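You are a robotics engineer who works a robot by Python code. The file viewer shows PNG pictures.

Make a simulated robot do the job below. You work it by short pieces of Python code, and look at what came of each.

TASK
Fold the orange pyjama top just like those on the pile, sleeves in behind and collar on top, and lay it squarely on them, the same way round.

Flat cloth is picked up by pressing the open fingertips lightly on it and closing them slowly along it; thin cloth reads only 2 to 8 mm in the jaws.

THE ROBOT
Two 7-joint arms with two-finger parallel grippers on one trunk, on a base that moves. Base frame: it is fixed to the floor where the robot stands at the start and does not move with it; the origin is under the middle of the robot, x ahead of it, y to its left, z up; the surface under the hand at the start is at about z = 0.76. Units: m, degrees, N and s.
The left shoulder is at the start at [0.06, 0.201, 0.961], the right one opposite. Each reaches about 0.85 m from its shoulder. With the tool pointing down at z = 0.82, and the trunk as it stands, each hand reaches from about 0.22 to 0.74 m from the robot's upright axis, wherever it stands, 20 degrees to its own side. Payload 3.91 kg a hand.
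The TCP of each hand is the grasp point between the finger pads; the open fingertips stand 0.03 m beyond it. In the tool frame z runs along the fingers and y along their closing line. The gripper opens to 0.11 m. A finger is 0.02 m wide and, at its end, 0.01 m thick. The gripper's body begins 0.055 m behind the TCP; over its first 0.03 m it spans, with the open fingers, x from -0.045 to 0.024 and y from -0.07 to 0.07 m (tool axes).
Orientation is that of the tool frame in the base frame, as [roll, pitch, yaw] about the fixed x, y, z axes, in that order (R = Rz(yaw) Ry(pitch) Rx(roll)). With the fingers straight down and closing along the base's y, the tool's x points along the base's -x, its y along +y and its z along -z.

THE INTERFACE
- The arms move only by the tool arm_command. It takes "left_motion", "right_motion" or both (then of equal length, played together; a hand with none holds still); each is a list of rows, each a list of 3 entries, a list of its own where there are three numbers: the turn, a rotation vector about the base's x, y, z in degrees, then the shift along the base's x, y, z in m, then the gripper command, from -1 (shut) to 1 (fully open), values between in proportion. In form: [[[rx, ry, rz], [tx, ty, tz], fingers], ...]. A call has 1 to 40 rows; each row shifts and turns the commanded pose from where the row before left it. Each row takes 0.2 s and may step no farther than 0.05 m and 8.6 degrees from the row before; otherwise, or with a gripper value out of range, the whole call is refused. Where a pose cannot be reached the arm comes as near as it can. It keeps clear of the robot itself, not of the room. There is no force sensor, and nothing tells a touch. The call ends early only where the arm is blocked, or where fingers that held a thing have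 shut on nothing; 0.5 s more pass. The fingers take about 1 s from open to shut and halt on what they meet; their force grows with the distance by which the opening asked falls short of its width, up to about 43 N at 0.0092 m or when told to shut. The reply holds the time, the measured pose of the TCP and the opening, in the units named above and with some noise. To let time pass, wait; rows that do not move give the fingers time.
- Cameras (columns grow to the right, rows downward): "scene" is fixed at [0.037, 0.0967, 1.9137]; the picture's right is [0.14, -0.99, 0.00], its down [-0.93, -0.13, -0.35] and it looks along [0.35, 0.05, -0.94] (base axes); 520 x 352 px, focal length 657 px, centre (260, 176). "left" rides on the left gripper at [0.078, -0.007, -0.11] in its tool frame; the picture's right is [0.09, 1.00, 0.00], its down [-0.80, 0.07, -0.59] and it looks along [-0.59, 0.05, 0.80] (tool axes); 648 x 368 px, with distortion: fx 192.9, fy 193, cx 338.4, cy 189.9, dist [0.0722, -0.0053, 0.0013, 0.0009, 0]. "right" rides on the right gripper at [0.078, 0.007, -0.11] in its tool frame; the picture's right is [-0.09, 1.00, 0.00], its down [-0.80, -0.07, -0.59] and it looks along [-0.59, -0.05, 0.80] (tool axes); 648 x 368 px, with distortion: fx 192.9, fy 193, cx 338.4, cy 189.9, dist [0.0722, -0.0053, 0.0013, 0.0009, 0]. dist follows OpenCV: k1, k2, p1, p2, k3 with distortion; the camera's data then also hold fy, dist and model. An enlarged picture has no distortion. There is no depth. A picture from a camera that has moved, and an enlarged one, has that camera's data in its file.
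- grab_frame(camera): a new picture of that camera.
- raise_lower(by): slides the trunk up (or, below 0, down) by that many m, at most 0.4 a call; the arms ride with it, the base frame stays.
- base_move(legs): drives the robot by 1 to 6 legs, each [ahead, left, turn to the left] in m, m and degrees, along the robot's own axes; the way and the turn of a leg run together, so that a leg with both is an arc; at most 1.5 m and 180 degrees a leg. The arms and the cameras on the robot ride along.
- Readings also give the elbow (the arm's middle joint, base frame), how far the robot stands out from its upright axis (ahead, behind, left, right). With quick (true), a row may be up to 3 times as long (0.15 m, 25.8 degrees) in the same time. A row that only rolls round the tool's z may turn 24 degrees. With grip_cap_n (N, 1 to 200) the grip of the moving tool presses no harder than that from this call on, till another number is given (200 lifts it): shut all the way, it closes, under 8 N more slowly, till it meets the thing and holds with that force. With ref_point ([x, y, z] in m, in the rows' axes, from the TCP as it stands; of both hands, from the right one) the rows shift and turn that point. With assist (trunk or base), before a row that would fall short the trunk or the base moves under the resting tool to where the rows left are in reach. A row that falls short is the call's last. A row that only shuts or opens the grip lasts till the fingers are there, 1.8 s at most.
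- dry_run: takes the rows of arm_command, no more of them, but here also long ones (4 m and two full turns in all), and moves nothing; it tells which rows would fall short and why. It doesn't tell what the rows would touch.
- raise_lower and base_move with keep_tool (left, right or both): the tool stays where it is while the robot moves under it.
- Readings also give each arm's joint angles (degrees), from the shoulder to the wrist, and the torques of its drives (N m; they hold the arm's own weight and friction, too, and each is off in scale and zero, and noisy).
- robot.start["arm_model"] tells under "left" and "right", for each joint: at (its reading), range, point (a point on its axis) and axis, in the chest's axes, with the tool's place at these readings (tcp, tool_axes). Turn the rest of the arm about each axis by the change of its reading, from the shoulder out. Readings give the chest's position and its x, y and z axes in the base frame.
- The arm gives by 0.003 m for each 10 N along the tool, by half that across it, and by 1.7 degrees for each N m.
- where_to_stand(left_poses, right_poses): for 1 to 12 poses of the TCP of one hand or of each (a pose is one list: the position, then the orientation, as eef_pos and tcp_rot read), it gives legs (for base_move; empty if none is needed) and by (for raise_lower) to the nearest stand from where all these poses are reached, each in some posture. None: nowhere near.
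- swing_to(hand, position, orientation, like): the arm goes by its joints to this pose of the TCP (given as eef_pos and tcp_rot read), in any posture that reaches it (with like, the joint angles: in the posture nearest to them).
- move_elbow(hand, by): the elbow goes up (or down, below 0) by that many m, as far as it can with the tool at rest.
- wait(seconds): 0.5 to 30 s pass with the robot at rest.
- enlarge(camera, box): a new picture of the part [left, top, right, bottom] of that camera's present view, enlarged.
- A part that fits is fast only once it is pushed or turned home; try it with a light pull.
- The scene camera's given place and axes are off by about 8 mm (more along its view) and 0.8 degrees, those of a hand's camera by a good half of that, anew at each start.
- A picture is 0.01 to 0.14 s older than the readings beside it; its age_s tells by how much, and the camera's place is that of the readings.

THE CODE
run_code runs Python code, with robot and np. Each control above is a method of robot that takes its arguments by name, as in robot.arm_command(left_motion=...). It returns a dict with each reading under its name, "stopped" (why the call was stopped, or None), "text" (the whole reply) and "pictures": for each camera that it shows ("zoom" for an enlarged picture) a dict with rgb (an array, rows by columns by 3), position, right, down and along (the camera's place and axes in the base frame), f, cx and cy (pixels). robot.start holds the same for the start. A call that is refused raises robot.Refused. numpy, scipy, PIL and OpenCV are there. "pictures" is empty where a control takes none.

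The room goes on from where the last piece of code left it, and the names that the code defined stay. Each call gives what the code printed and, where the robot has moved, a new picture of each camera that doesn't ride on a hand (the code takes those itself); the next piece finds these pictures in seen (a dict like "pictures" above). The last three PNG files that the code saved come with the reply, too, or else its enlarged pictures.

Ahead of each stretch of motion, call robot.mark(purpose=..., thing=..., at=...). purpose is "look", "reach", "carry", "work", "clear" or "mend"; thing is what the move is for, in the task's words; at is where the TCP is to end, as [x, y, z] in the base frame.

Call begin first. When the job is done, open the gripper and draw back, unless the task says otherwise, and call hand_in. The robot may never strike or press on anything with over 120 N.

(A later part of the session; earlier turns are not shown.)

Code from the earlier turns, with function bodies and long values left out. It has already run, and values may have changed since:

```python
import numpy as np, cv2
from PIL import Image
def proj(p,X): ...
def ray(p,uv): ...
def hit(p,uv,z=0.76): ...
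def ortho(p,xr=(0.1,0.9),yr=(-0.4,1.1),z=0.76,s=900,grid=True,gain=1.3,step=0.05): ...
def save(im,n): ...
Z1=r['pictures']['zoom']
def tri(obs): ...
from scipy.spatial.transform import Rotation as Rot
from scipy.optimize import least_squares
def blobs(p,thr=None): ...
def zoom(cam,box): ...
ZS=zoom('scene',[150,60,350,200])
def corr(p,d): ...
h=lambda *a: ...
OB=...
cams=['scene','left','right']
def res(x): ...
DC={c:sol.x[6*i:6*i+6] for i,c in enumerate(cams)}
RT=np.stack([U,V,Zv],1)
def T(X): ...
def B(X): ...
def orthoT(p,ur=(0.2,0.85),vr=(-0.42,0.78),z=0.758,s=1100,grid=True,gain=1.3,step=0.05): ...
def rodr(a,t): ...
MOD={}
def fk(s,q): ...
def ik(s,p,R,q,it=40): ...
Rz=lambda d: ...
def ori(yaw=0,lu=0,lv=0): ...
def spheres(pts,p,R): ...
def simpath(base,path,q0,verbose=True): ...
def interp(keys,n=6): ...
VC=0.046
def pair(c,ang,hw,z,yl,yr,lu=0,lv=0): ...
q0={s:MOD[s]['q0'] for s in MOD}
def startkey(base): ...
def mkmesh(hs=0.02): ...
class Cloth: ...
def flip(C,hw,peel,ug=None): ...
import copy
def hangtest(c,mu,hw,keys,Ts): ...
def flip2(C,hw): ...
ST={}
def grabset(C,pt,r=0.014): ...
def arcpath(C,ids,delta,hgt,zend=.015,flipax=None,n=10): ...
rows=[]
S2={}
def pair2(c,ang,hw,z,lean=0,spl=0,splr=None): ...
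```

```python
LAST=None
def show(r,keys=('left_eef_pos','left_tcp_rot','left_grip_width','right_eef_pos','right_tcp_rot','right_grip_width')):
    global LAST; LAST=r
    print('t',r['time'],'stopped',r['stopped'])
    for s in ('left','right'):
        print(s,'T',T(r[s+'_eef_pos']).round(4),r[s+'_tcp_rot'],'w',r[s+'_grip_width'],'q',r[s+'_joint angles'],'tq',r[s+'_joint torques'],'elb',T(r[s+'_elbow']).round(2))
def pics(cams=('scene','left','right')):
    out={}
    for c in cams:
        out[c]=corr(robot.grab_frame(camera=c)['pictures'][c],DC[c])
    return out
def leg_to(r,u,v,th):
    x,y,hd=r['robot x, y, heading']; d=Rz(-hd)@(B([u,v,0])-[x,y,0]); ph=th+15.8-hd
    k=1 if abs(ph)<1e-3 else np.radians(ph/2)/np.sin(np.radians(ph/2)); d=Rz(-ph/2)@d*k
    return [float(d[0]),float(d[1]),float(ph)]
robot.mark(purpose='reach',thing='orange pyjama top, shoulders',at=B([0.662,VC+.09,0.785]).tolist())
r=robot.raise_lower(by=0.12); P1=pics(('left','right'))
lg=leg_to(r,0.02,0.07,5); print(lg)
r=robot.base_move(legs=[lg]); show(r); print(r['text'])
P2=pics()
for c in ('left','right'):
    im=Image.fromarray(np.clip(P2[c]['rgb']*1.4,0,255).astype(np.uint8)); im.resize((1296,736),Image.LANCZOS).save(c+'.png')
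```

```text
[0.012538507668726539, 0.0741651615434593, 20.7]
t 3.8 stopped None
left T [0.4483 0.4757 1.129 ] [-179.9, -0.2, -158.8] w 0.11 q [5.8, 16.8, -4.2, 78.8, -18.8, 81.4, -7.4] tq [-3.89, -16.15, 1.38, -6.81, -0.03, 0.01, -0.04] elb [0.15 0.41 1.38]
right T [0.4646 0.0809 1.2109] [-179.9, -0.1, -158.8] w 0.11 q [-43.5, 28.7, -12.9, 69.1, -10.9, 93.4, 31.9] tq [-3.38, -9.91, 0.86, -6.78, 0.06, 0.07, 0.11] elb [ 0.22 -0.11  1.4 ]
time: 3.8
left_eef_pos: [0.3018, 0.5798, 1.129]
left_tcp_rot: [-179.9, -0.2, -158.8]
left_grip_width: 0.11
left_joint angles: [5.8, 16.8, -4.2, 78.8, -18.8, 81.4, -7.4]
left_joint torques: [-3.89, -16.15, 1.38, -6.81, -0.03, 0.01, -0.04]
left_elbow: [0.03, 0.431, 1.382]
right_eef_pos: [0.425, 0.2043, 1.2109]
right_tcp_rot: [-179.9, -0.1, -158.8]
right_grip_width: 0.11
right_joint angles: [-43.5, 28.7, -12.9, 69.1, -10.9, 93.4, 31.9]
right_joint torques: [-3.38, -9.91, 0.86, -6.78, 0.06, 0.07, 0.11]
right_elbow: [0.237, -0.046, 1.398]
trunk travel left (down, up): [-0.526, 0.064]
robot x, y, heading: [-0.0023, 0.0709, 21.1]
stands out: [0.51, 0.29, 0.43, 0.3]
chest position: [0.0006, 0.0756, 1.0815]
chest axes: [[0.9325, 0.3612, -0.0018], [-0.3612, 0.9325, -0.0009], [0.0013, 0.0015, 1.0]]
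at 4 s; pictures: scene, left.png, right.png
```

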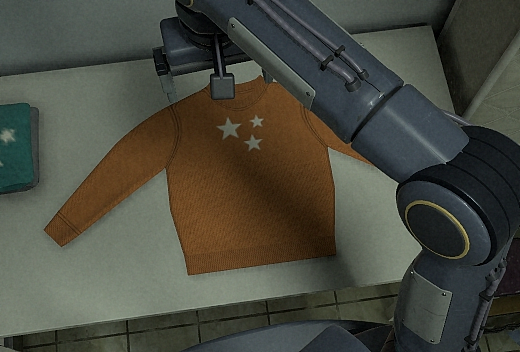

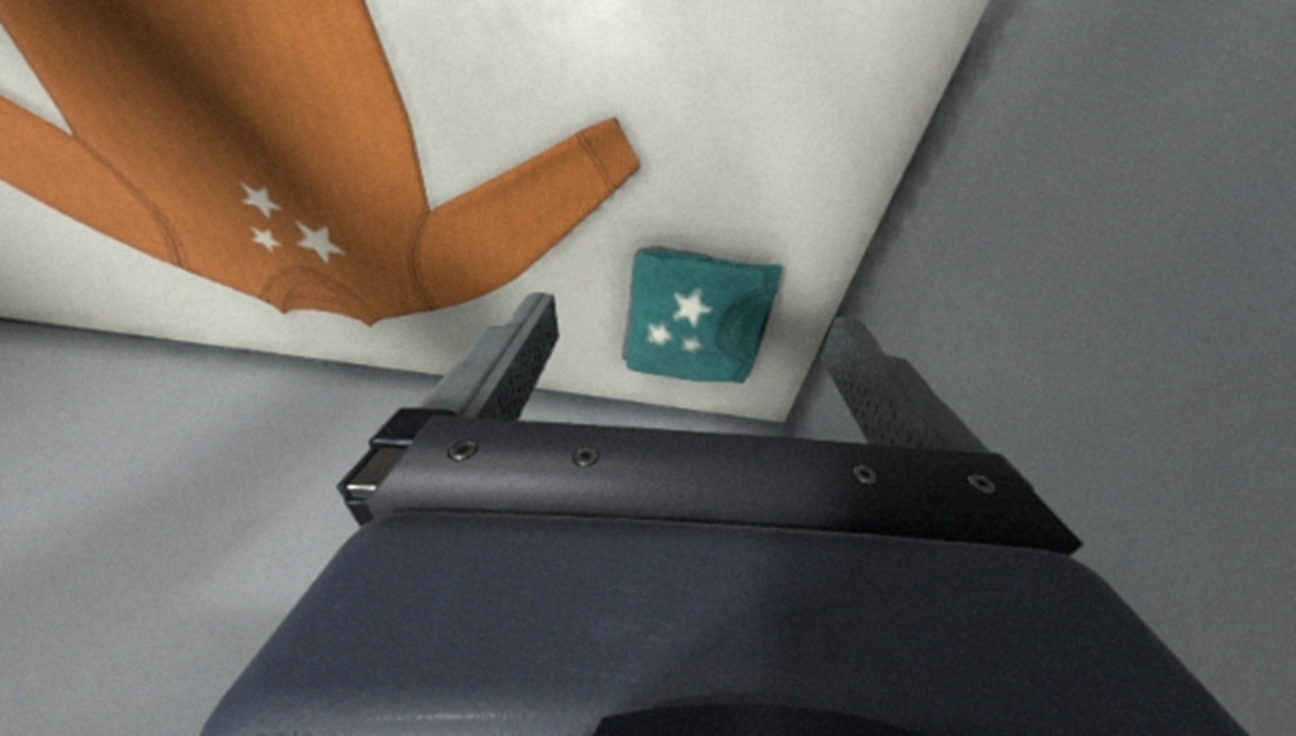

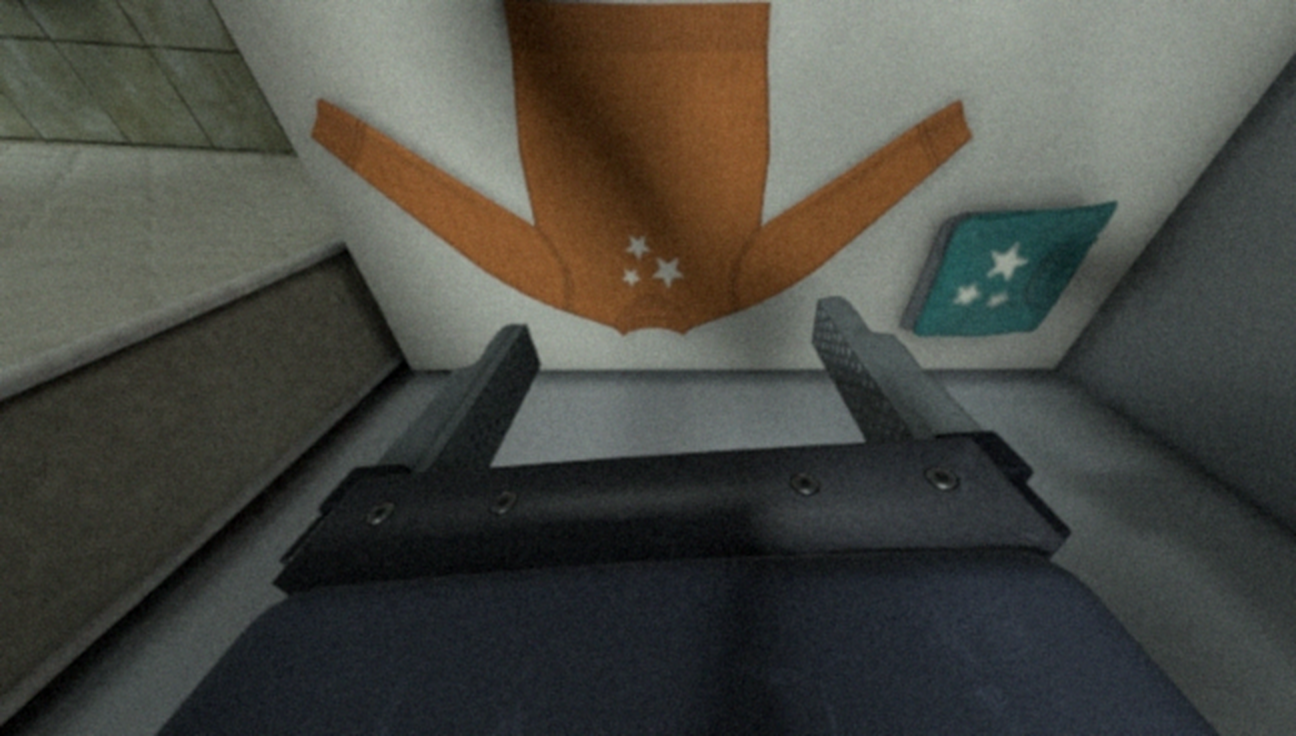

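```python
ZP=zoom('left',[295,112,415,200]); ZQ=zoom('right',[440,85,575,180]); ZS2=zoom('right',[240,90,400,180])
for n,z in [('a',ZP),('b',ZQ),('c',ZS2)]:
    im=Image.fromarray(np.clip(z['rgb']*1.8,0,255).astype(np.uint8)); im.resize((im.width*2,im.height*2),Image.LANCZOS).save(n+'.png')
R2=robot.grab_frame(camera='right')['pictures']['right']; L2=robot.grab_frame(camera='left')['pictures']['left']
```

```text
at 4 s; pictures: a.png, b.png, c.png
```

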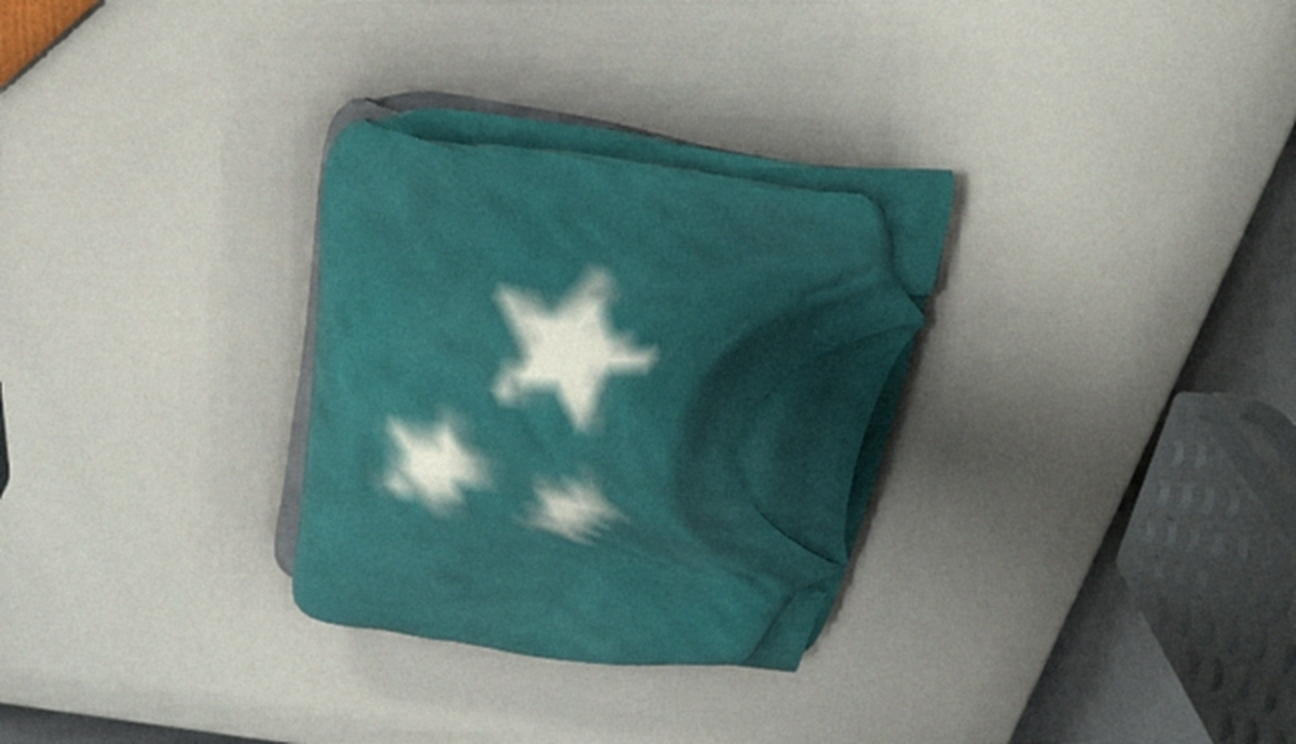

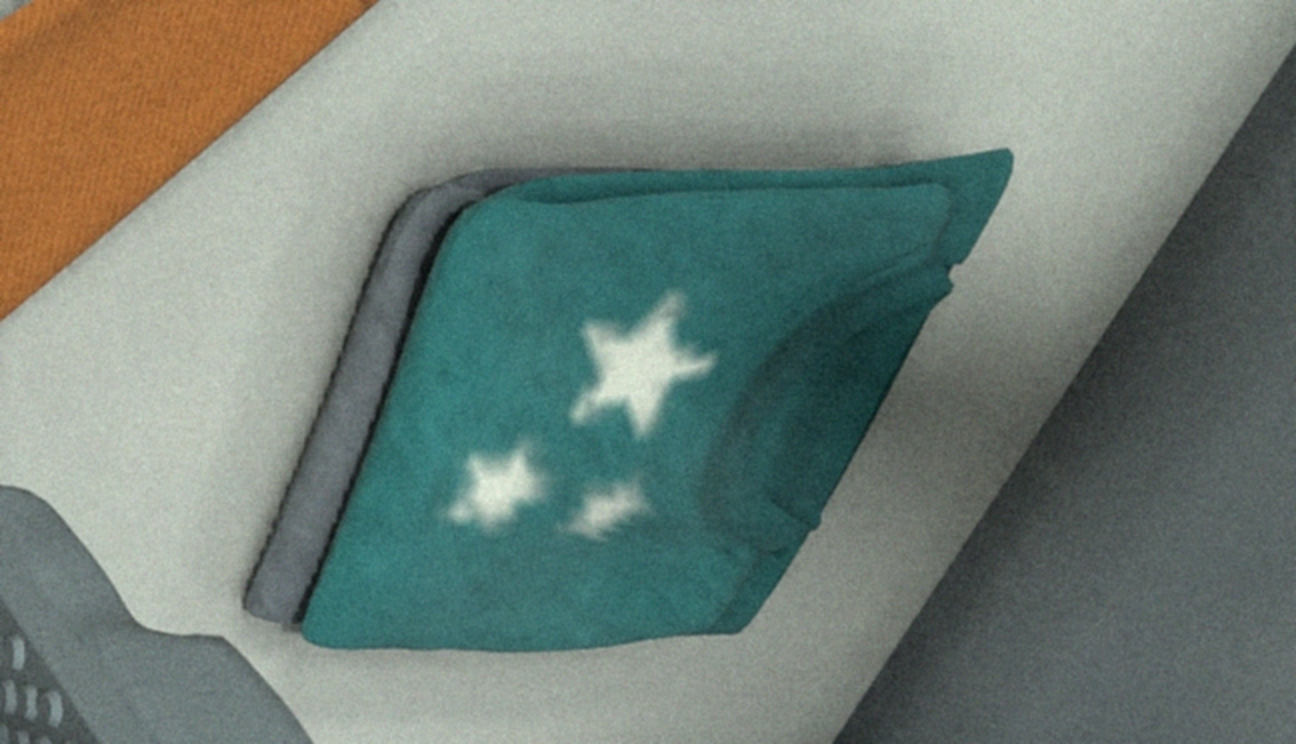

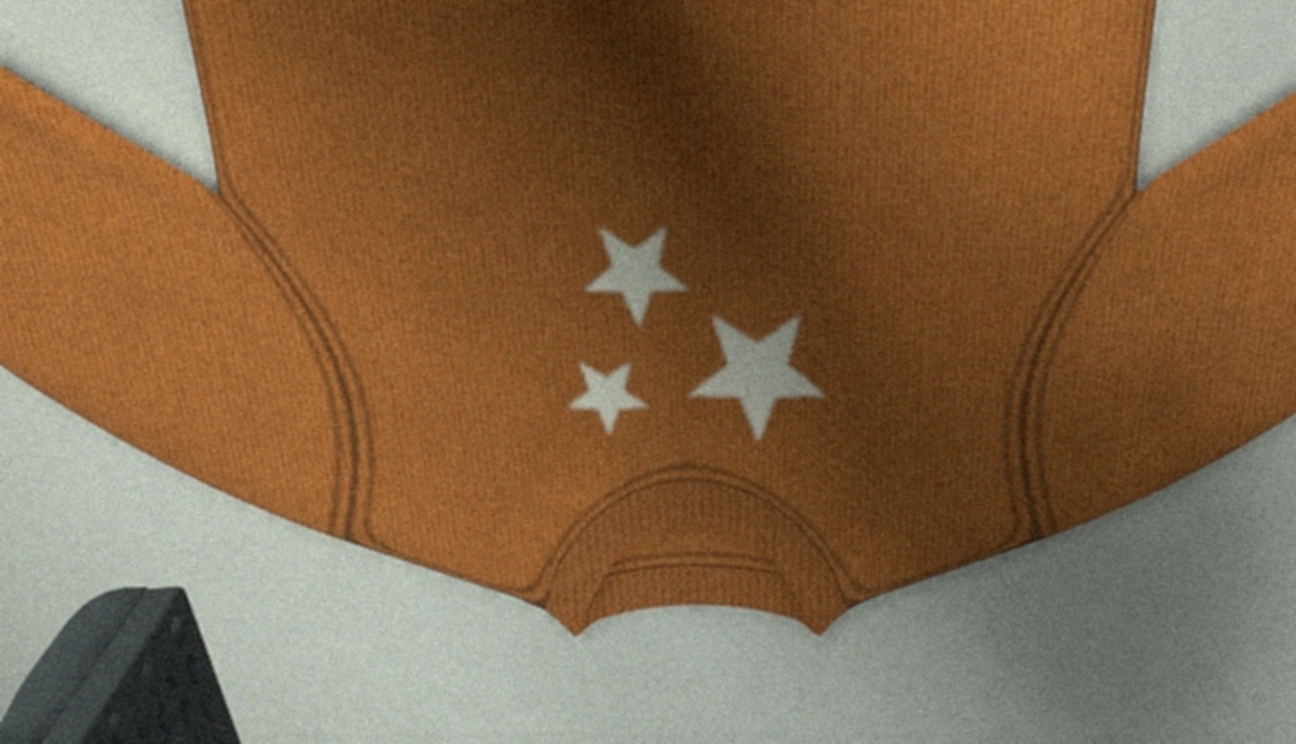

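```python
OB['mid']+=[('right',ZS2,h(636,271)),('left',L2,h(259,201))]
OB['small']+=[('right',ZS2,h(608,395)),('left',L2,h(265,239))]
OB['pitL']+=[('right',ZS2,h(1139,192)),('left',L2,h(429,211))]
OB['pitR']+=[('right',ZS2,h(219,193)),('left',L2,h(74,135))]
OB['colL']+=[('right',ZS2,h(820,636)),('left',L2,h(372,326))]
OB['colR']=[('right',ZS2,h(577,637)),('left',L2,h(284,313)),('scene',ZS,h(571,74))]
OB['shR']+=[('right',ZS2,h(343,539))]
OB['cuffRb']+=[('right',R2,h(319,98))]
OB['cuffRt']+=[('right',R2,h(311,136))]
OB['cuffLb']=[('right',R2,h(961,100)),('left',L2,h(615,117))]
OB['cuffLt']=[('right',R2,h(972,136)),('left',L2,h(641,166))]
OB['pstar']+=[('left',ZP,h(432,463)),('right',ZQ,h(497,487))]
del OB['pcorner']
OB['pbig']=[('left',ZP,h(570,345)),('right',ZQ,h(640,362)),('left',Z1,np.array([395,178.]))]
OB['phemN']=[('left',ZP,h(953,171)),('right',ZQ,h(1011,150)),('left',Z1,np.array([599,18.]))]
OB['phemF']=[('left',ZP,h(796,670)),('right',ZQ,h(740,632)),('left',Z1,np.array([459,294.]))]
OB['pcolN']=[('left',ZP,h(923,318)),('right',ZQ,h(952,289)),('left',Z1,np.array([566,103.]))]
OB['pcolF']=[('left',ZP,h(845,565)),('right',ZQ,h(820,523)),('left',Z1,np.array([497,238.]))]
OB['pshN']=[('left',ZP,h(873,198)),('right',ZQ,h(943,187)),('left',Z1,np.array([561,47.]))]
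OB['pfoldF']=[('left',ZP,h(299,610)),('right',ZQ,h(307,640)),('left',Z1,np.array([242,331.]))]
OB['pfoldN']=[('left',ZP,h(345,128)),('right',ZQ,h(472,207)),('left',Z1,np.array([290,112.]))]
OB['tabFL']=[('left',L2,h(786,422)),('right',R2,h(1056,370))]
names=list(OB); X0=np.array([tri([(p,uv) for c,p,uv in OB[n]])[0] for n in names])
def res(x):
    D={c:x[6*i:6*i+6] for i,c in enumerate(cams)}; z0=x[18]; X=x[19:].reshape(-1,3); r=[]
    for n,Xi in zip(names,X):
        pile=n[0]=='p' and n[:3]!='pit'
        for c,p,uv in OB[n]: r+=list((proj(corr(p,D[c]),Xi)-uv)/(max(0.5,p['f']*(0.003 if pile else 0.0012))))
        if not pile: r.append((Xi[2]-z0+(0.003 if n[:3]=='tab' else 0))/0.002)
    for c in cams:
        k=1 if c=='scene' else 0.55
        r+=list(D[c][:3]/(np.array([.004,.004,.008])*k))+list(D[c][3:]/(np.radians(0.46)*k))
    r.append((z0-0.763)/0.01)
    return np.array(r)
sol=least_squares(res,np.r_[np.zeros(18),0.76,X0.ravel()],x_scale=0.001,loss='soft_l1')
DC={c:sol.x[6*i:6*i+6] for i,c in enumerate(cams)}
print(sol.cost,len(sol.fun),sol.x[18],np.sqrt(np.linalg.inv(sol.jac.T@sol.jac)[18,18]))
for c in cams: print(c,DC[c][:3].round(4),np.degrees(DC[c][3:]).round(2))
XP={n:T(Xi) for n,Xi in zip(names,sol.x[19:].reshape(-1,3))}
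for n in XP: print(n,XP[n].round(4))
save(orthoT(corr(ZP,DC['left']),(0.46,0.76),(0.38,0.72),z=0.79,s=2400,gain=1.7,step=0.02),'c.png')
```

```text
29.784141388193298 185 0.7622442851052144 0.003957811906778367
scene [-0.0003 -0.0003 -0.0002] [ 0.03 -0.16 -0.34]
left [-0.003   0.0014 -0.001 ] [-0.09 -0.09 -0.16]
right [ 0.0026 -0.0005  0.0045] [0.01 0.16 0.3 ]
mid [0.5628 0.0301 0.7614]
small [0.6071 0.0173 0.7618]
pitL [0.5356 0.2014 0.7613]
pitR [ 0.5358 -0.1094  0.761 ]
colL [0.7074 0.0968 0.7618]
shR [ 0.6628 -0.087   0.7658]
hemR [ 0.3275 -0.0886  0.7621]
cuffRt [ 0.4468 -0.3394  0.7635]
cuffRb [ 0.4106 -0.3107  0.763 ]
tabNR [ 0.2687 -0.3674  0.758 ]
pstar [0.6167 0.4791 0.8098]
colR [ 0.7075 -0.0018  0.7622]
cuffLb [0.4065 0.4004 0.7638]
cuffLt [0.4421 0.4306 0.7626]
pbig [0.5748 0.5124 0.8058]
phemN [0.5102 0.6088 0.7894]
phemF [0.685  0.6144 0.7902]
pcolN [0.553  0.6141 0.7917]
pcolF [0.6389 0.617  0.7927]
pshN [0.5197 0.5872 0.7969]
pfoldF [0.6867 0.4452 0.7941]
pfoldN [0.5254 0.4403 0.7965]
tabFL [0.7746 0.7163 0.7588]
at 4 s; pictures: c.png
```

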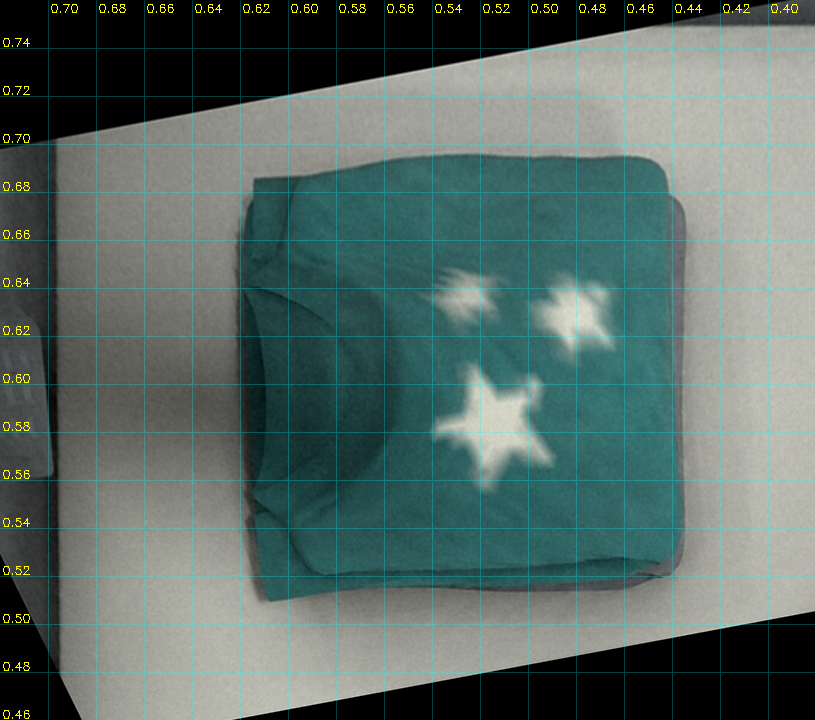

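```python
from scipy.interpolate import PchipInterpolator
from scipy.spatial.transform import Slerp
CMD={}
def meas(r,s):
    R=RT.T@Rot.from_euler('xyz',r[s+'_tcp_rot'],degrees=True).as_matrix()
    return (T(r[s+'_eef_pos'])+0.03*R[:,2],R,r[s+'_grip_width'])
def sync(r,hands=('left','right')):
    for s in hands:
        m=meas(r,s); CMD[s]=(m[0],m[1],CMD[s][2] if s in CMD else m[2])
def plan(keys,start=None):
    "keys: list of (rows, {hand:(fingertip point, axes, opening)}) in the table frame; returns poses per row"
    start=start or CMD; out={}
    ts=np.cumsum([0]+[k[0] for k in keys])
    for s in keys[-1][1]:
        tt=[0]+[t for t,k in zip(ts[1:],keys) if s in k[1]]; ks=[start[s]]+[k[1][s] for k in keys if s in k[1]]
        t=np.arange(1,ts[-1]+1); pos=PchipInterpolator(tt,np.array([k[0] for k in ks],float))(t)
        Rs=Slerp(tt,Rot.from_matrix([k[1] for k in ks]))(t).as_matrix(); w=np.interp(t,tt,[k[2] for k in ks])
        out[s]=list(zip(pos,Rs,w))
    return out
def torows(pl,start=None):
    start=start or CMD; kw={}
    for s in pl:
        rows=[]; p0,R0,_=start[s]
        for p,R,w in pl[s]:
            d=B((p-.03*R[:,2])-(p0-.03*R0[:,2])); rv=B(Rot.from_matrix(R@R0.T).as_rotvec(degrees=True))
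            rows.append([rv.tolist(),d.tolist(),float(np.clip(w/0.055-1,-1,1))]); p0,R0=p,R
        kw[s+'_motion']=rows
    return kw
def check(pl,dry=True,v=0):
    kw=torows(pl)
    for k,rows in kw.items(): print(k,len(rows),'max step %.3f turn %.1f'%(max(np.linalg.norm(r[1]) for r in rows),max(np.linalg.norm(r[0]) for r in rows)))
    x,y,hd=LAST['robot x, y, heading']; cp=T(LAST['chest position']); n=len(next(iter(pl.values())))
    o,_=simpath((cp[0],cp[1],hd-15.8,cp[2]),[{s:(pl[s][i][0]-.03*pl[s][i][1][:,2],pl[s][i][1]) for s in pl} for i in range(n)],{s:np.radians(LAST[s+'_joint angles']) for s in MOD},v)
    print('model: err %.4f %.4f gap %.3f (row %d) walls %.3f %.3f'%(o[:,0].max(),o[:,1].max(),o[:,2].min(),o[:,2].argmin(),o[:,3].min(),o[:,4].min()))
    if dry: print(robot.dry_run(**kw)['text'][:900])
def do(pl,**k):
    r=robot.arm_command(**torows(pl),**k)
    for s in pl: CMD[s]=pl[s][-1]
    show(r)
    for s in pl:
        m=meas(r,s); print(s,'tip',m[0].round(4),'off',((m[0]-CMD[s][0])*1000).round(1),'deg',Rot.from_matrix(m[1]@CMD[s][1].T).as_rotvec(degrees=True).round(1))
    if r['stopped']: print(r['text'][:600]); sync(r,list(pl))
    return r
def tcp(k): return B(np.array(k[0])-.03*k[1][:,2]).tolist()
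def W(pr,w): return {s:(pr[s][0],pr[s][1],w) for s in pr}
def handpics(g=1.5,cams=('left','right')):
    Pn=pics()
    for c in cams:
        im=Image.fromarray(np.clip(Pn[c]['rgb']*g*(1.3 if c=='right' else 1),0,255).astype(np.uint8)); im.resize((1296,736),Image.LANCZOS).save(c+'.png')
    return Pn
sync(LAST); VC=0.047
k1=W(pair2((0.655,VC),0,.095,.85,0,3),.055); k1['left']=(k1['left'][0]+[-.01,.02,0],*k1['left'][1:])
k2=W(pair2((0.659,VC),0,.09,.785,0,3),.046)
pl=plan([(12,k1),(4,k2)]); check(pl)
```

```text
left_motion 16 max step 0.053 turn 8.0
right_motion 16 max step 0.048 turn 8.0
model: err 0.0000 0.0000 gap 0.047 (row 15) walls 0.045 0.208
every row is in reach
at 4 s; pictures: scene
```

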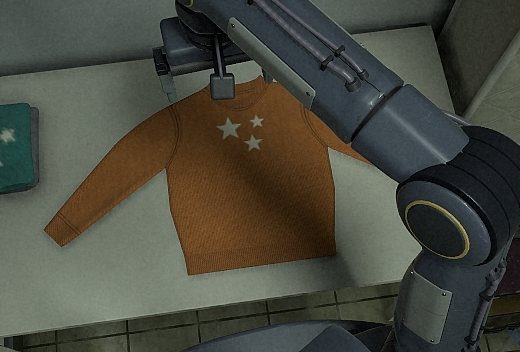

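```python
k2=W(pair2((0.659,VC),0,.09,.782,0,3),.046)
pl=plan([(14,k1),(4,k2)]); check(pl,False)
robot.mark(purpose='reach',thing='orange pyjama top, shoulders',at=tcp(k2['left']))
r=do(pl); P3=handpics()
save(np.hstack([orthoT(P3[c],(0.5,0.8),(-0.12,0.22),z=0.762,s=2000,gain=1.8,step=0.02) for c in ('left','right')]),'c.png')
```

```text
left_motion 18 max step 0.044 turn 6.8
right_motion 18 max step 0.040 turn 6.8
model: err 0.0000 0.0000 gap 0.047 (row 17) walls 0.045 0.202
t 8.8 stopped None
left T [0.6575 0.1375 0.8132] [-179.8, 3.1, 106.1] w 0.045 q [-10.0, 83.0, 14.1, 39.6, -33.7, 66.1, -66.5] tq [-7.36, -29.36, 1.65, -5.92, 0.03, 0.04, -0.07] elb [0.39 0.27 1.14]
right T [ 0.6576 -0.046   0.8126] [179.9, -3.0, 106.0] w 0.045 q [-12.6, 71.1, -28.8, 59.8, 12.7, 52.4, 89.7] tq [-6.06, -18.23, -0.75, -5.52, 0.09, 0.11, 0.13] elb [ 0.41 -0.07  1.21]
left tip [0.6574 0.1359 0.7832] off [-1.6 -1.1  1.2] deg [-0.1  0.2  0.3]
right tip [ 0.6577 -0.0444  0.7826] off [-1.3 -1.4  0.6] deg [ 0.  -0.1  0.2]
at 9 s; pictures: scene, left.png, right.png, c.png
```

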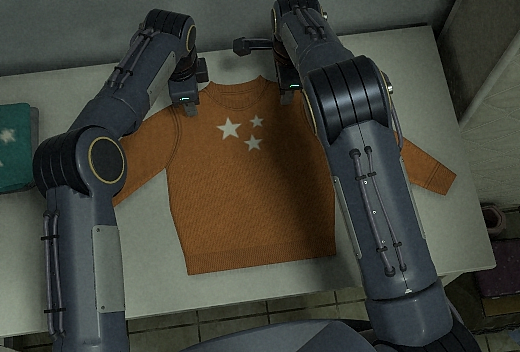

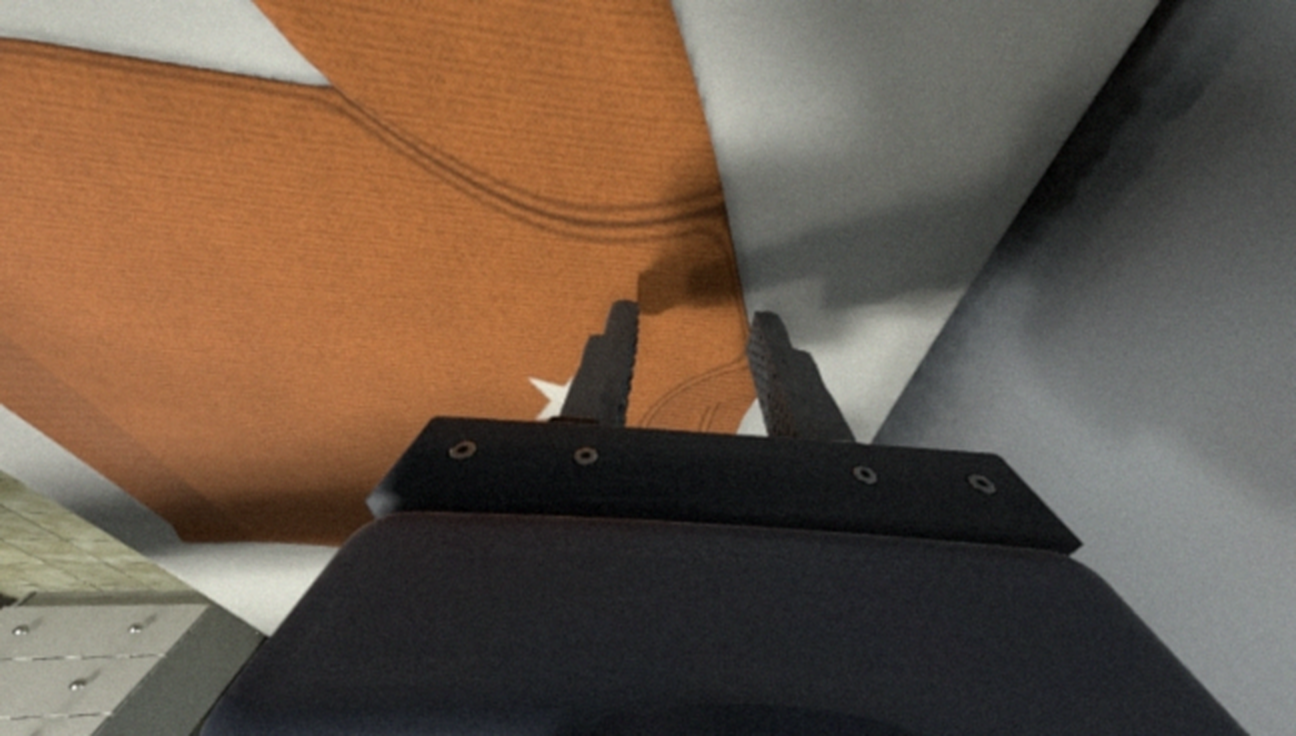

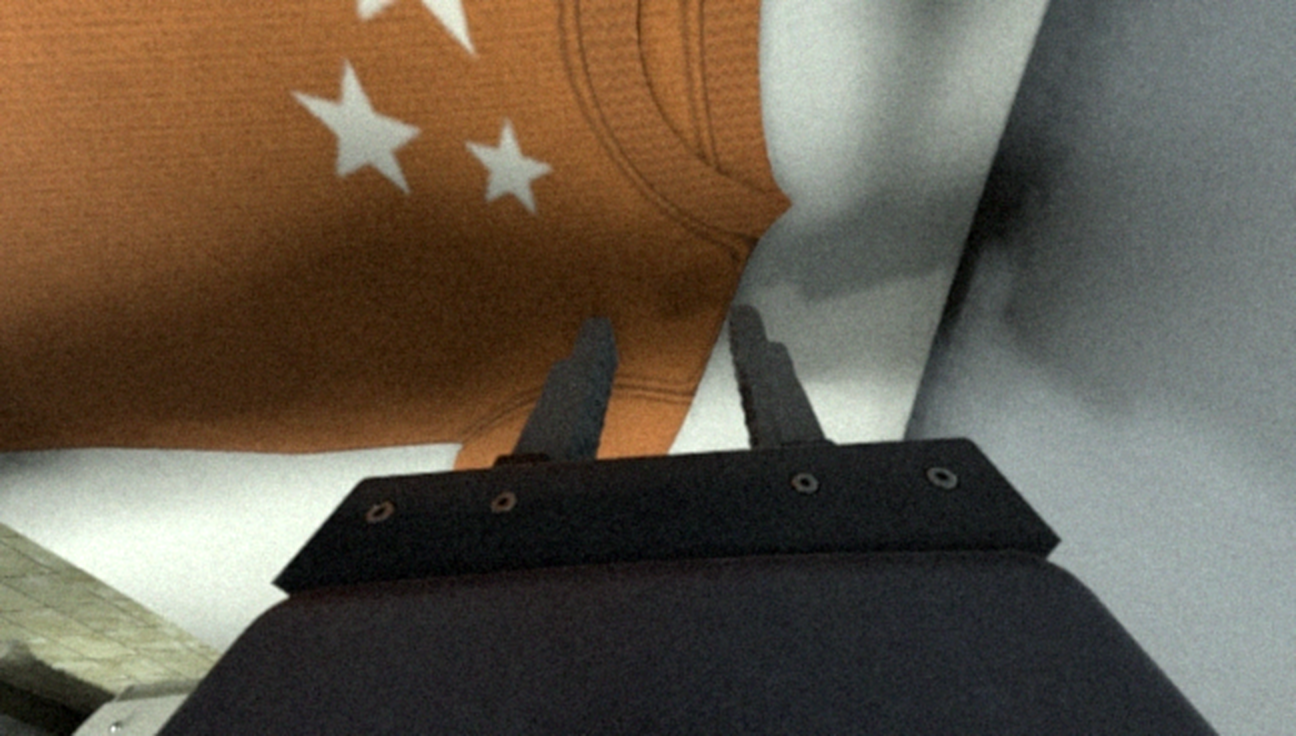

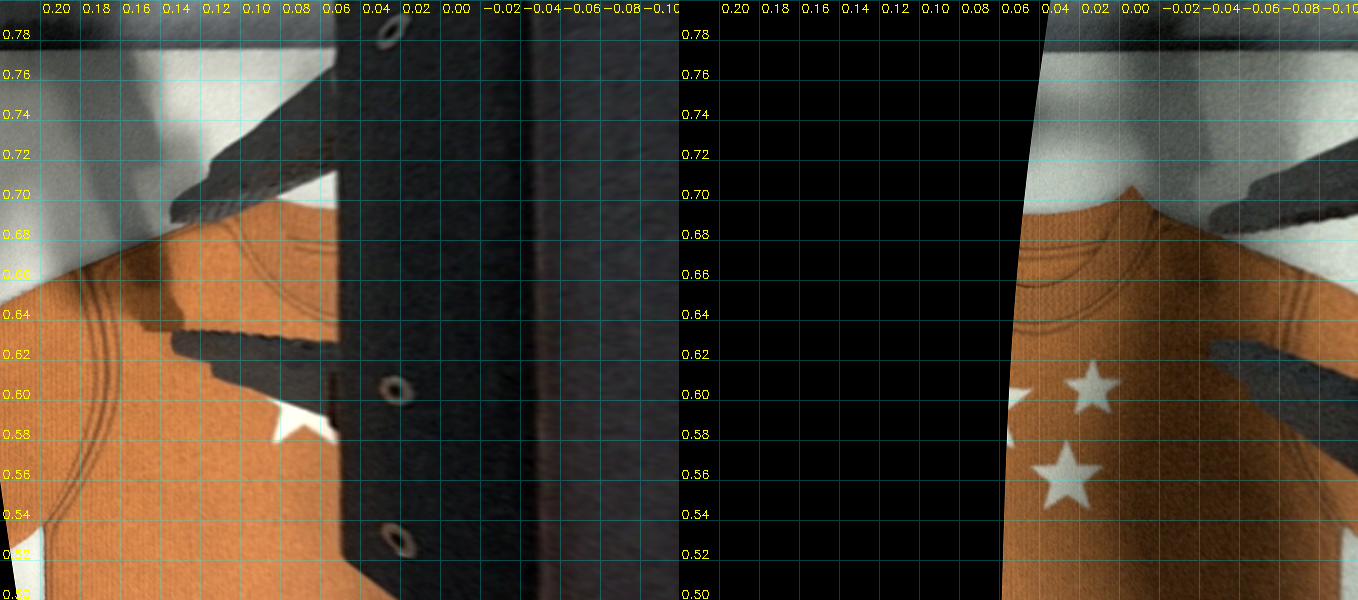

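```python
def force(r,r0,s):
    q=np.radians(r[s+'_joint angles']); J=fk(s,q)[3]; dt=np.array(r[s+'_joint torques'])-np.array(r0[s+'_joint torques'])
    return np.linalg.lstsq(J[:3,:6].T,dt[:6],rcond=None)[0].round(1)
r0=LAST
k3=W(pair2((0.659,VC),0,.09,.759,0,3),.046)
r=do(plan([(3,k3)]))
for s in MOD: print(s,force(r,r0,s))
```

```text
t 9.9 stopped None
left T [0.6576 0.137  0.7925] [-179.8, 3.1, 106.1] w 0.0449 q [-9.6, 85.7, 13.8, 37.8, -33.9, 64.9, -67.0] tq [-6.33, -26.91, 1.1, -4.52, -0.04, -0.02, -0.02] elb [0.39 0.26 1.12]
right T [ 0.6578 -0.0458  0.7922] [180.0, -2.9, 106.0] w 0.0451 q [-11.5, 73.7, -28.5, 58.3, 13.0, 51.3, 89.6] tq [-5.22, -14.77, -0.43, -4.23, 0.16, -0.2, 0.16] elb [ 0.41 -0.07  1.19]
left tip [0.6575 0.1354 0.7625] off [-1.5 -1.6  3.5] deg [-0.1  0.2  0.3]
right tip [ 0.6578 -0.0443  0.7622] off [-1.2 -1.3  3.2] deg [-0.1 -0.   0.2]
left [-0.7  0.4 -4.2]
right [ 1.2  0.6 -7. ]
at 10 s; pictures: scene
```

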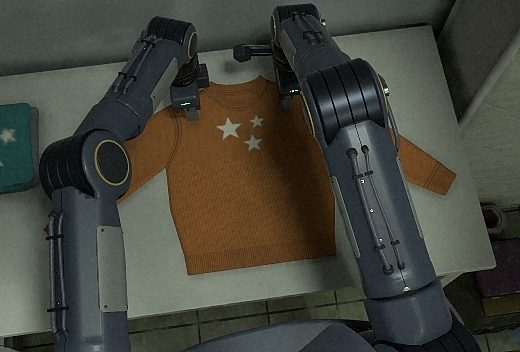

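```python
def withw(w,dz=0,hands=('left','right')): return {s:(CMD[s][0]+[0,0,dz],CMD[s][1],w) for s in hands}
robot.mark(purpose='work',thing='orange pyjama top, pinch the shoulders',at=tcp(k3['left']))
r=do(plan([(7,withw(.014,.0005)),(1,withw(0,.001)),(2,withw(0,.001))]))
P4=handpics()
```

```text
t 28.2 stopped None
left T [0.6579 0.1371 0.7927] [-179.9, 3.1, 106.1] w 0.0036 q [-9.7, 85.6, 13.7, 37.9, -33.8, 64.9, -67.0] tq [-6.53, -27.15, 1.12, -4.97, -0.21, -0.02, -0.06] elb [0.39 0.26 1.13]
right T [ 0.658  -0.0452  0.7924] [-180.0, -3.1, 105.9] w 0.0044 q [-11.5, 73.6, -28.4, 58.4, 13.1, 51.2, 89.7] tq [-5.04, -16.24, -1.45, -3.82, -0.09, 0.04, 0.11] elb [ 0.41 -0.07  1.19]
left tip [0.6578 0.1354 0.7627] off [-1.2 -1.6  2.7] deg [-0.1  0.1  0.3]
right tip [ 0.658  -0.0435  0.7624] off [-1.  -0.5  2.4] deg [0.1 0.  0.1]
at 28 s; pictures: scene, left.png, right.png
```

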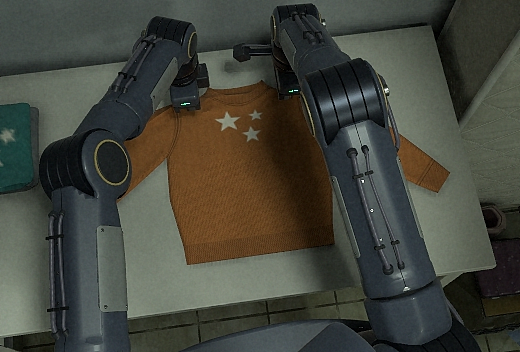

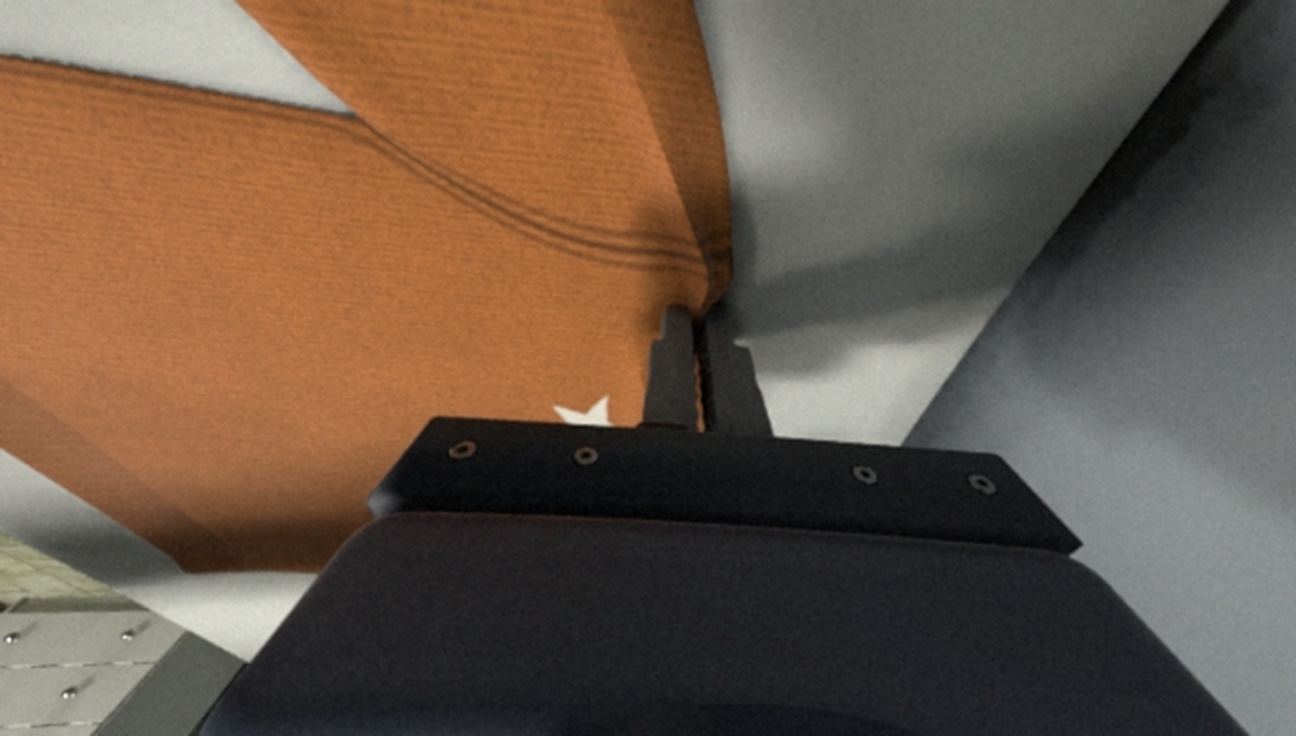

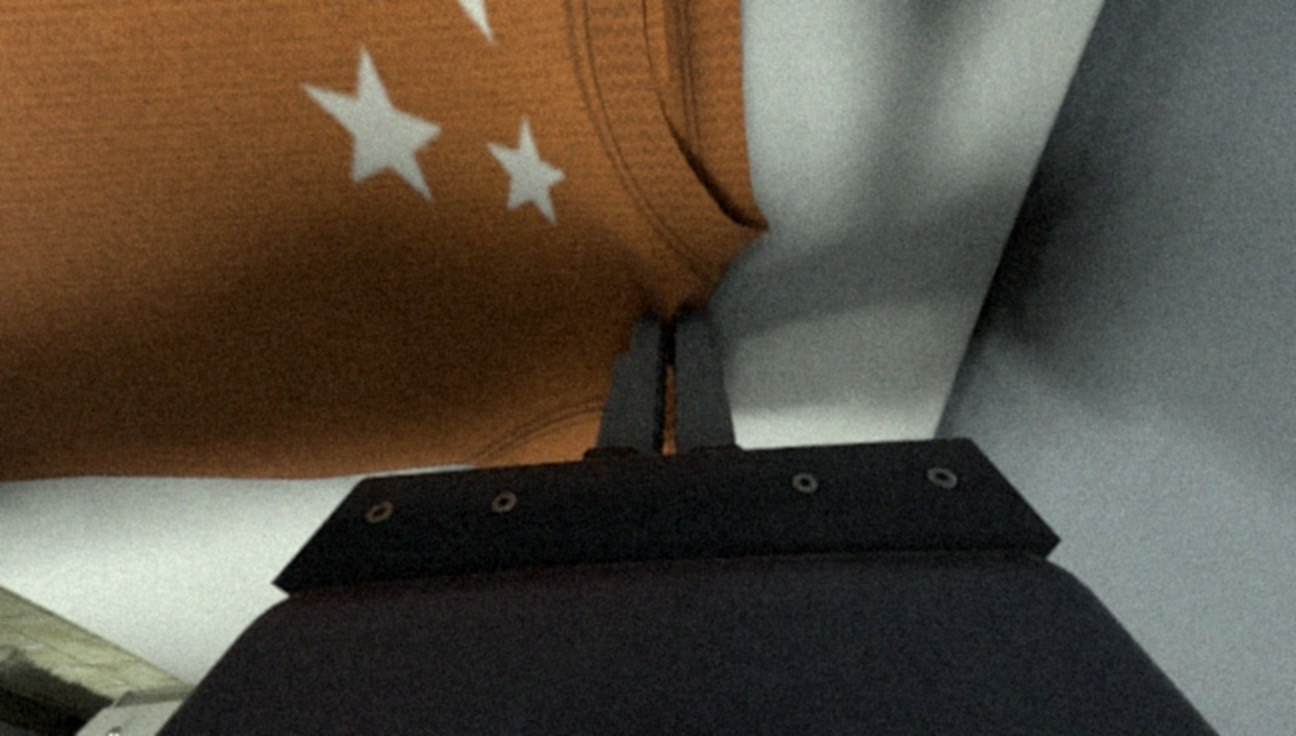

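```python
HW=.089
ka=W(pair2((0.655,VC),0,HW,.90,8,3),0); kb=W(pair2((0.635,VC),0,HW,1.13,25,4),0)
kc=W(pair2((0.56,.16),42,HW,1.155,30,12,3),0); kd=W(pair2((0.52,.30),90,HW,1.155,35,20,0),0)
pl=plan([(6,ka),(8,kb),(8,kc),(9,kd)]); check(pl,True,4)
```

```text
left_motion 31 max step 0.036 turn 4.9
right_motion 31 max step 0.036 turn 5.2
0 err 0.000 0.000 gap 0.047 wall 0.048 0.385 [-10  83  14  41 -34  64 -66] [-13  72 -29  60  13  51  90] [0.39 0.27 1.14] [ 0.41 -0.07  1.21]
4 err 0.000 0.000 gap 0.045 wall 0.062 0.377 [-12  69  14  53 -35  62 -62] [-20  59 -31  69  11  50  91] [0.37 0.28 1.22] [ 0.37 -0.07  1.28]
8 err 0.000 0.000 gap 0.047 wall 0.083 0.363 [-15  55  15  60 -35  64 -60] [-29  45 -36  75   7  53  93] [0.33 0.3  1.29] [ 0.3  -0.08  1.35]
12 err 0.000 0.000 gap 0.050 wall 0.113 0.354 [-19  43  16  60 -36  67 -59] [-39  33 -41  74   2  57  97] [0.28 0.31 1.34] [ 0.24 -0.1   1.39]
16 err 0.000 0.000 gap 0.053 wall 0.126 0.340 [-24  32  11  75 -40  63 -39] [-38  29 -35  75   3  56  83] [0.22 0.32 1.38] [ 0.23 -0.12  1.39]
20 err 0.000 0.000 gap 0.064 wall 0.130 0.310 [-28  16   6  94 -45  62 -14] [-36  32 -26  70   7  58  67] [0.14 0.35 1.4 ] [ 0.24 -0.11  1.39]
24 err 0.000 0.000 gap 0.066 wall 0.130 0.301 [-33  11   3 102 -52  69   9] [-33  39 -16  61  12  63  52] [0.11 0.36 1.41] [ 0.28 -0.09  1.37]
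28 err 0.000 0.000 gap 0.070 wall 0.127 0.301 [-36  10   1 105 -55  78  29] [-31  53  -8  40  15  74  39] [0.1  0.36 1.41] [ 0.32 -0.04  1.32]
model: err 0.0000 0.0002 gap 0.045 (row 5) walls 0.048 0.300
every row is in reach
at 28 s; pictures: scene
```

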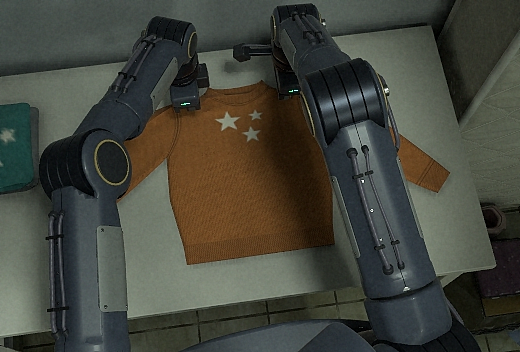

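```python
def pairplan(par0,keys,hw,w=0):
    "parameters: u,v,z,ang,lean,spl,splr"
    ts=np.cumsum([0]+[k[0] for k in keys]); f=PchipInterpolator(ts,np.array([par0]+[k[1] for k in keys],float)); out={'left':[],'right':[]}
    for t in range(1,ts[-1]+1):
        u,v,z,a,ln,sp,sr=f(t); k=W(pair2((u,v),a,hw,z,ln,sp,sr),w)
        for s in out: out[s].append(k[s])
    return out
par1=[0.635,VC,1.15,0,25,4,4]
pl=pairplan([0.659,VC,.760,0,0,3,3],[(3,[.659,VC,.81,0,2,3,3]),(9,[.642,VC,1.09,0,21,4,4]),(3,par1)],HW); check(pl,False)
robot.mark(purpose='work',thing='orange pyjama top, lift to turn it over',at=tcp(pl['left'][-1]))
r=do(pl); P5=handpics()
```

```text
left_motion 15 max step 0.036 turn 2.5
right_motion 15 max step 0.036 turn 2.5
model: err 0.0000 0.0001 gap 0.045 (row 1) walls 0.046 0.352
t 31.7 stopped None
left T [0.6208 0.1372 1.1785] [155.1, 3.7, 104.0] w 0.0035 q [-20.7, 40.7, 16.7, 59.4, -36.7, 69.5, -58.8] tq [-5.28, -22.23, 1.71, -7.33, -0.58, -0.46, -0.11] elb [0.26 0.31 1.35]
right T [ 0.6212 -0.0453  1.1777] [155.0, -3.6, 107.6] w 0.0042 q [-40.8, 30.1, -41.2, 73.2, -0.5, 59.1, 97.8] tq [-3.92, -10.05, -0.73, -7.54, -0.12, -0.38, 0.2] elb [ 0.22 -0.11  1.39]
left tip [0.6334 0.1351 1.1513] off [-1.6 -0.9  1.3] deg [-0.1  0.2 -0.1]
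right tip [ 0.6339 -0.0432  1.1506] off [-1.1 -1.2  0.6] deg [-0.   0.1  0.1]
at 32 s; pictures: scene, left.png, right.png
```

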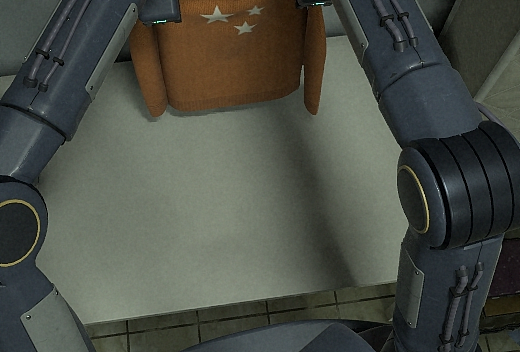

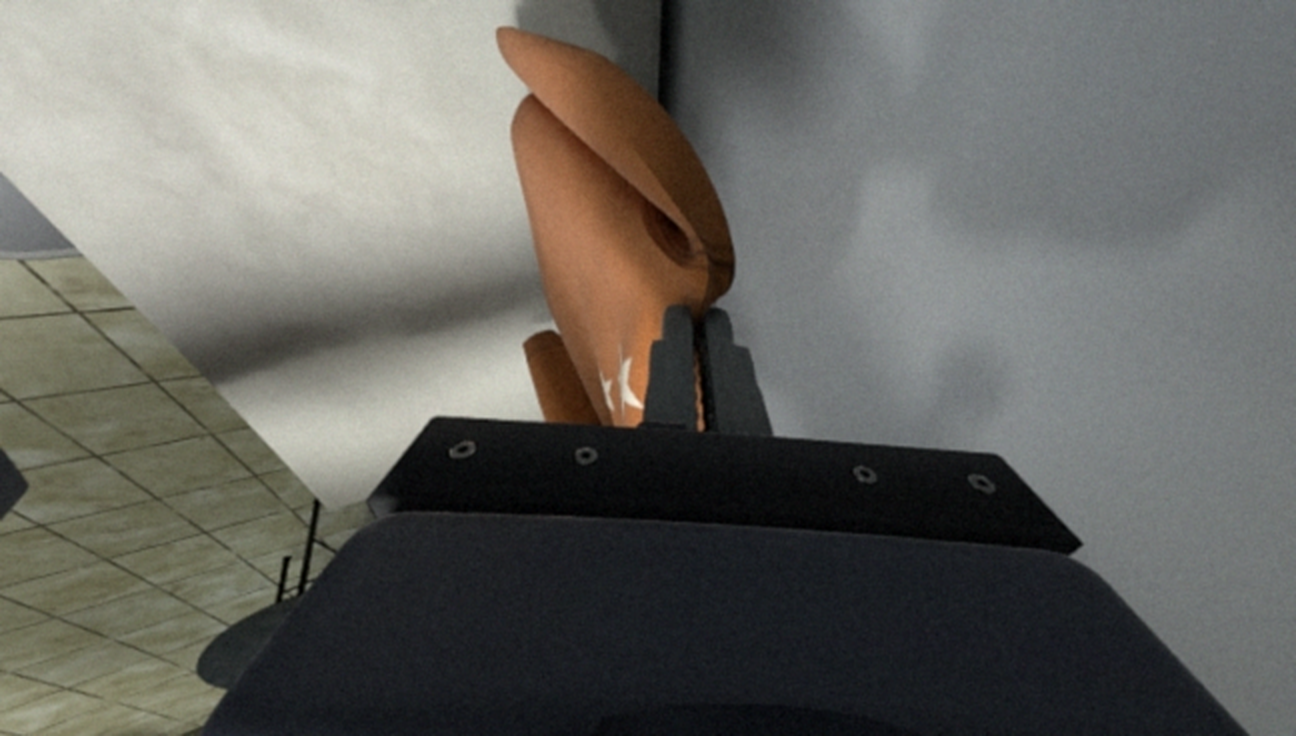

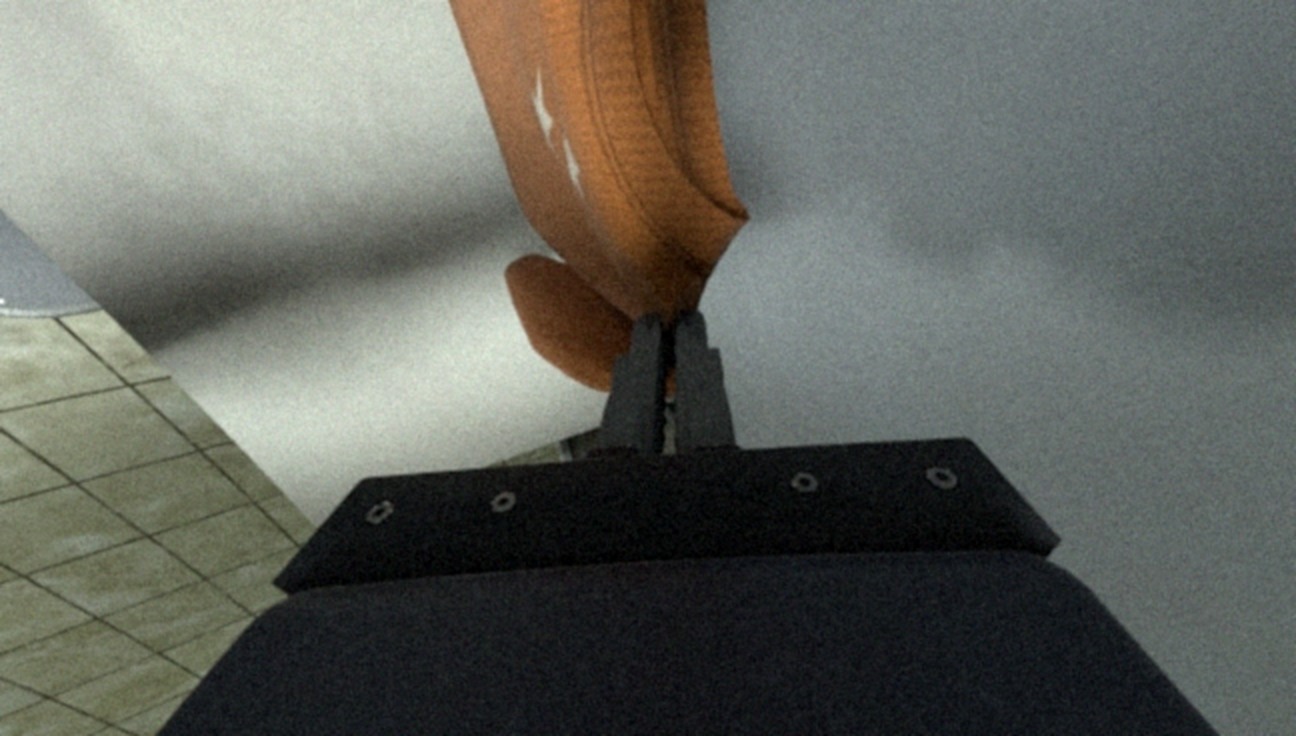

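```python
def zs(cam,box,n,g=1.7,k=2):
    z=zoom(cam,box); im=Image.fromarray(np.clip(z['rgb']*g,0,255).astype(np.uint8)); im.resize((im.width*k,im.height*k),Image.LANCZOS).save(n+'.png'); return corr(z,DC[cam])
Za=zs('scene',[115,0,340,130],'a',1.9); Zb=zs('left',[220,0,400,220],'b'); Zc=zs('right',[200,0,400,220],'c',2)
```

```text
at 35 s; pictures: a.png, b.png, c.png
```

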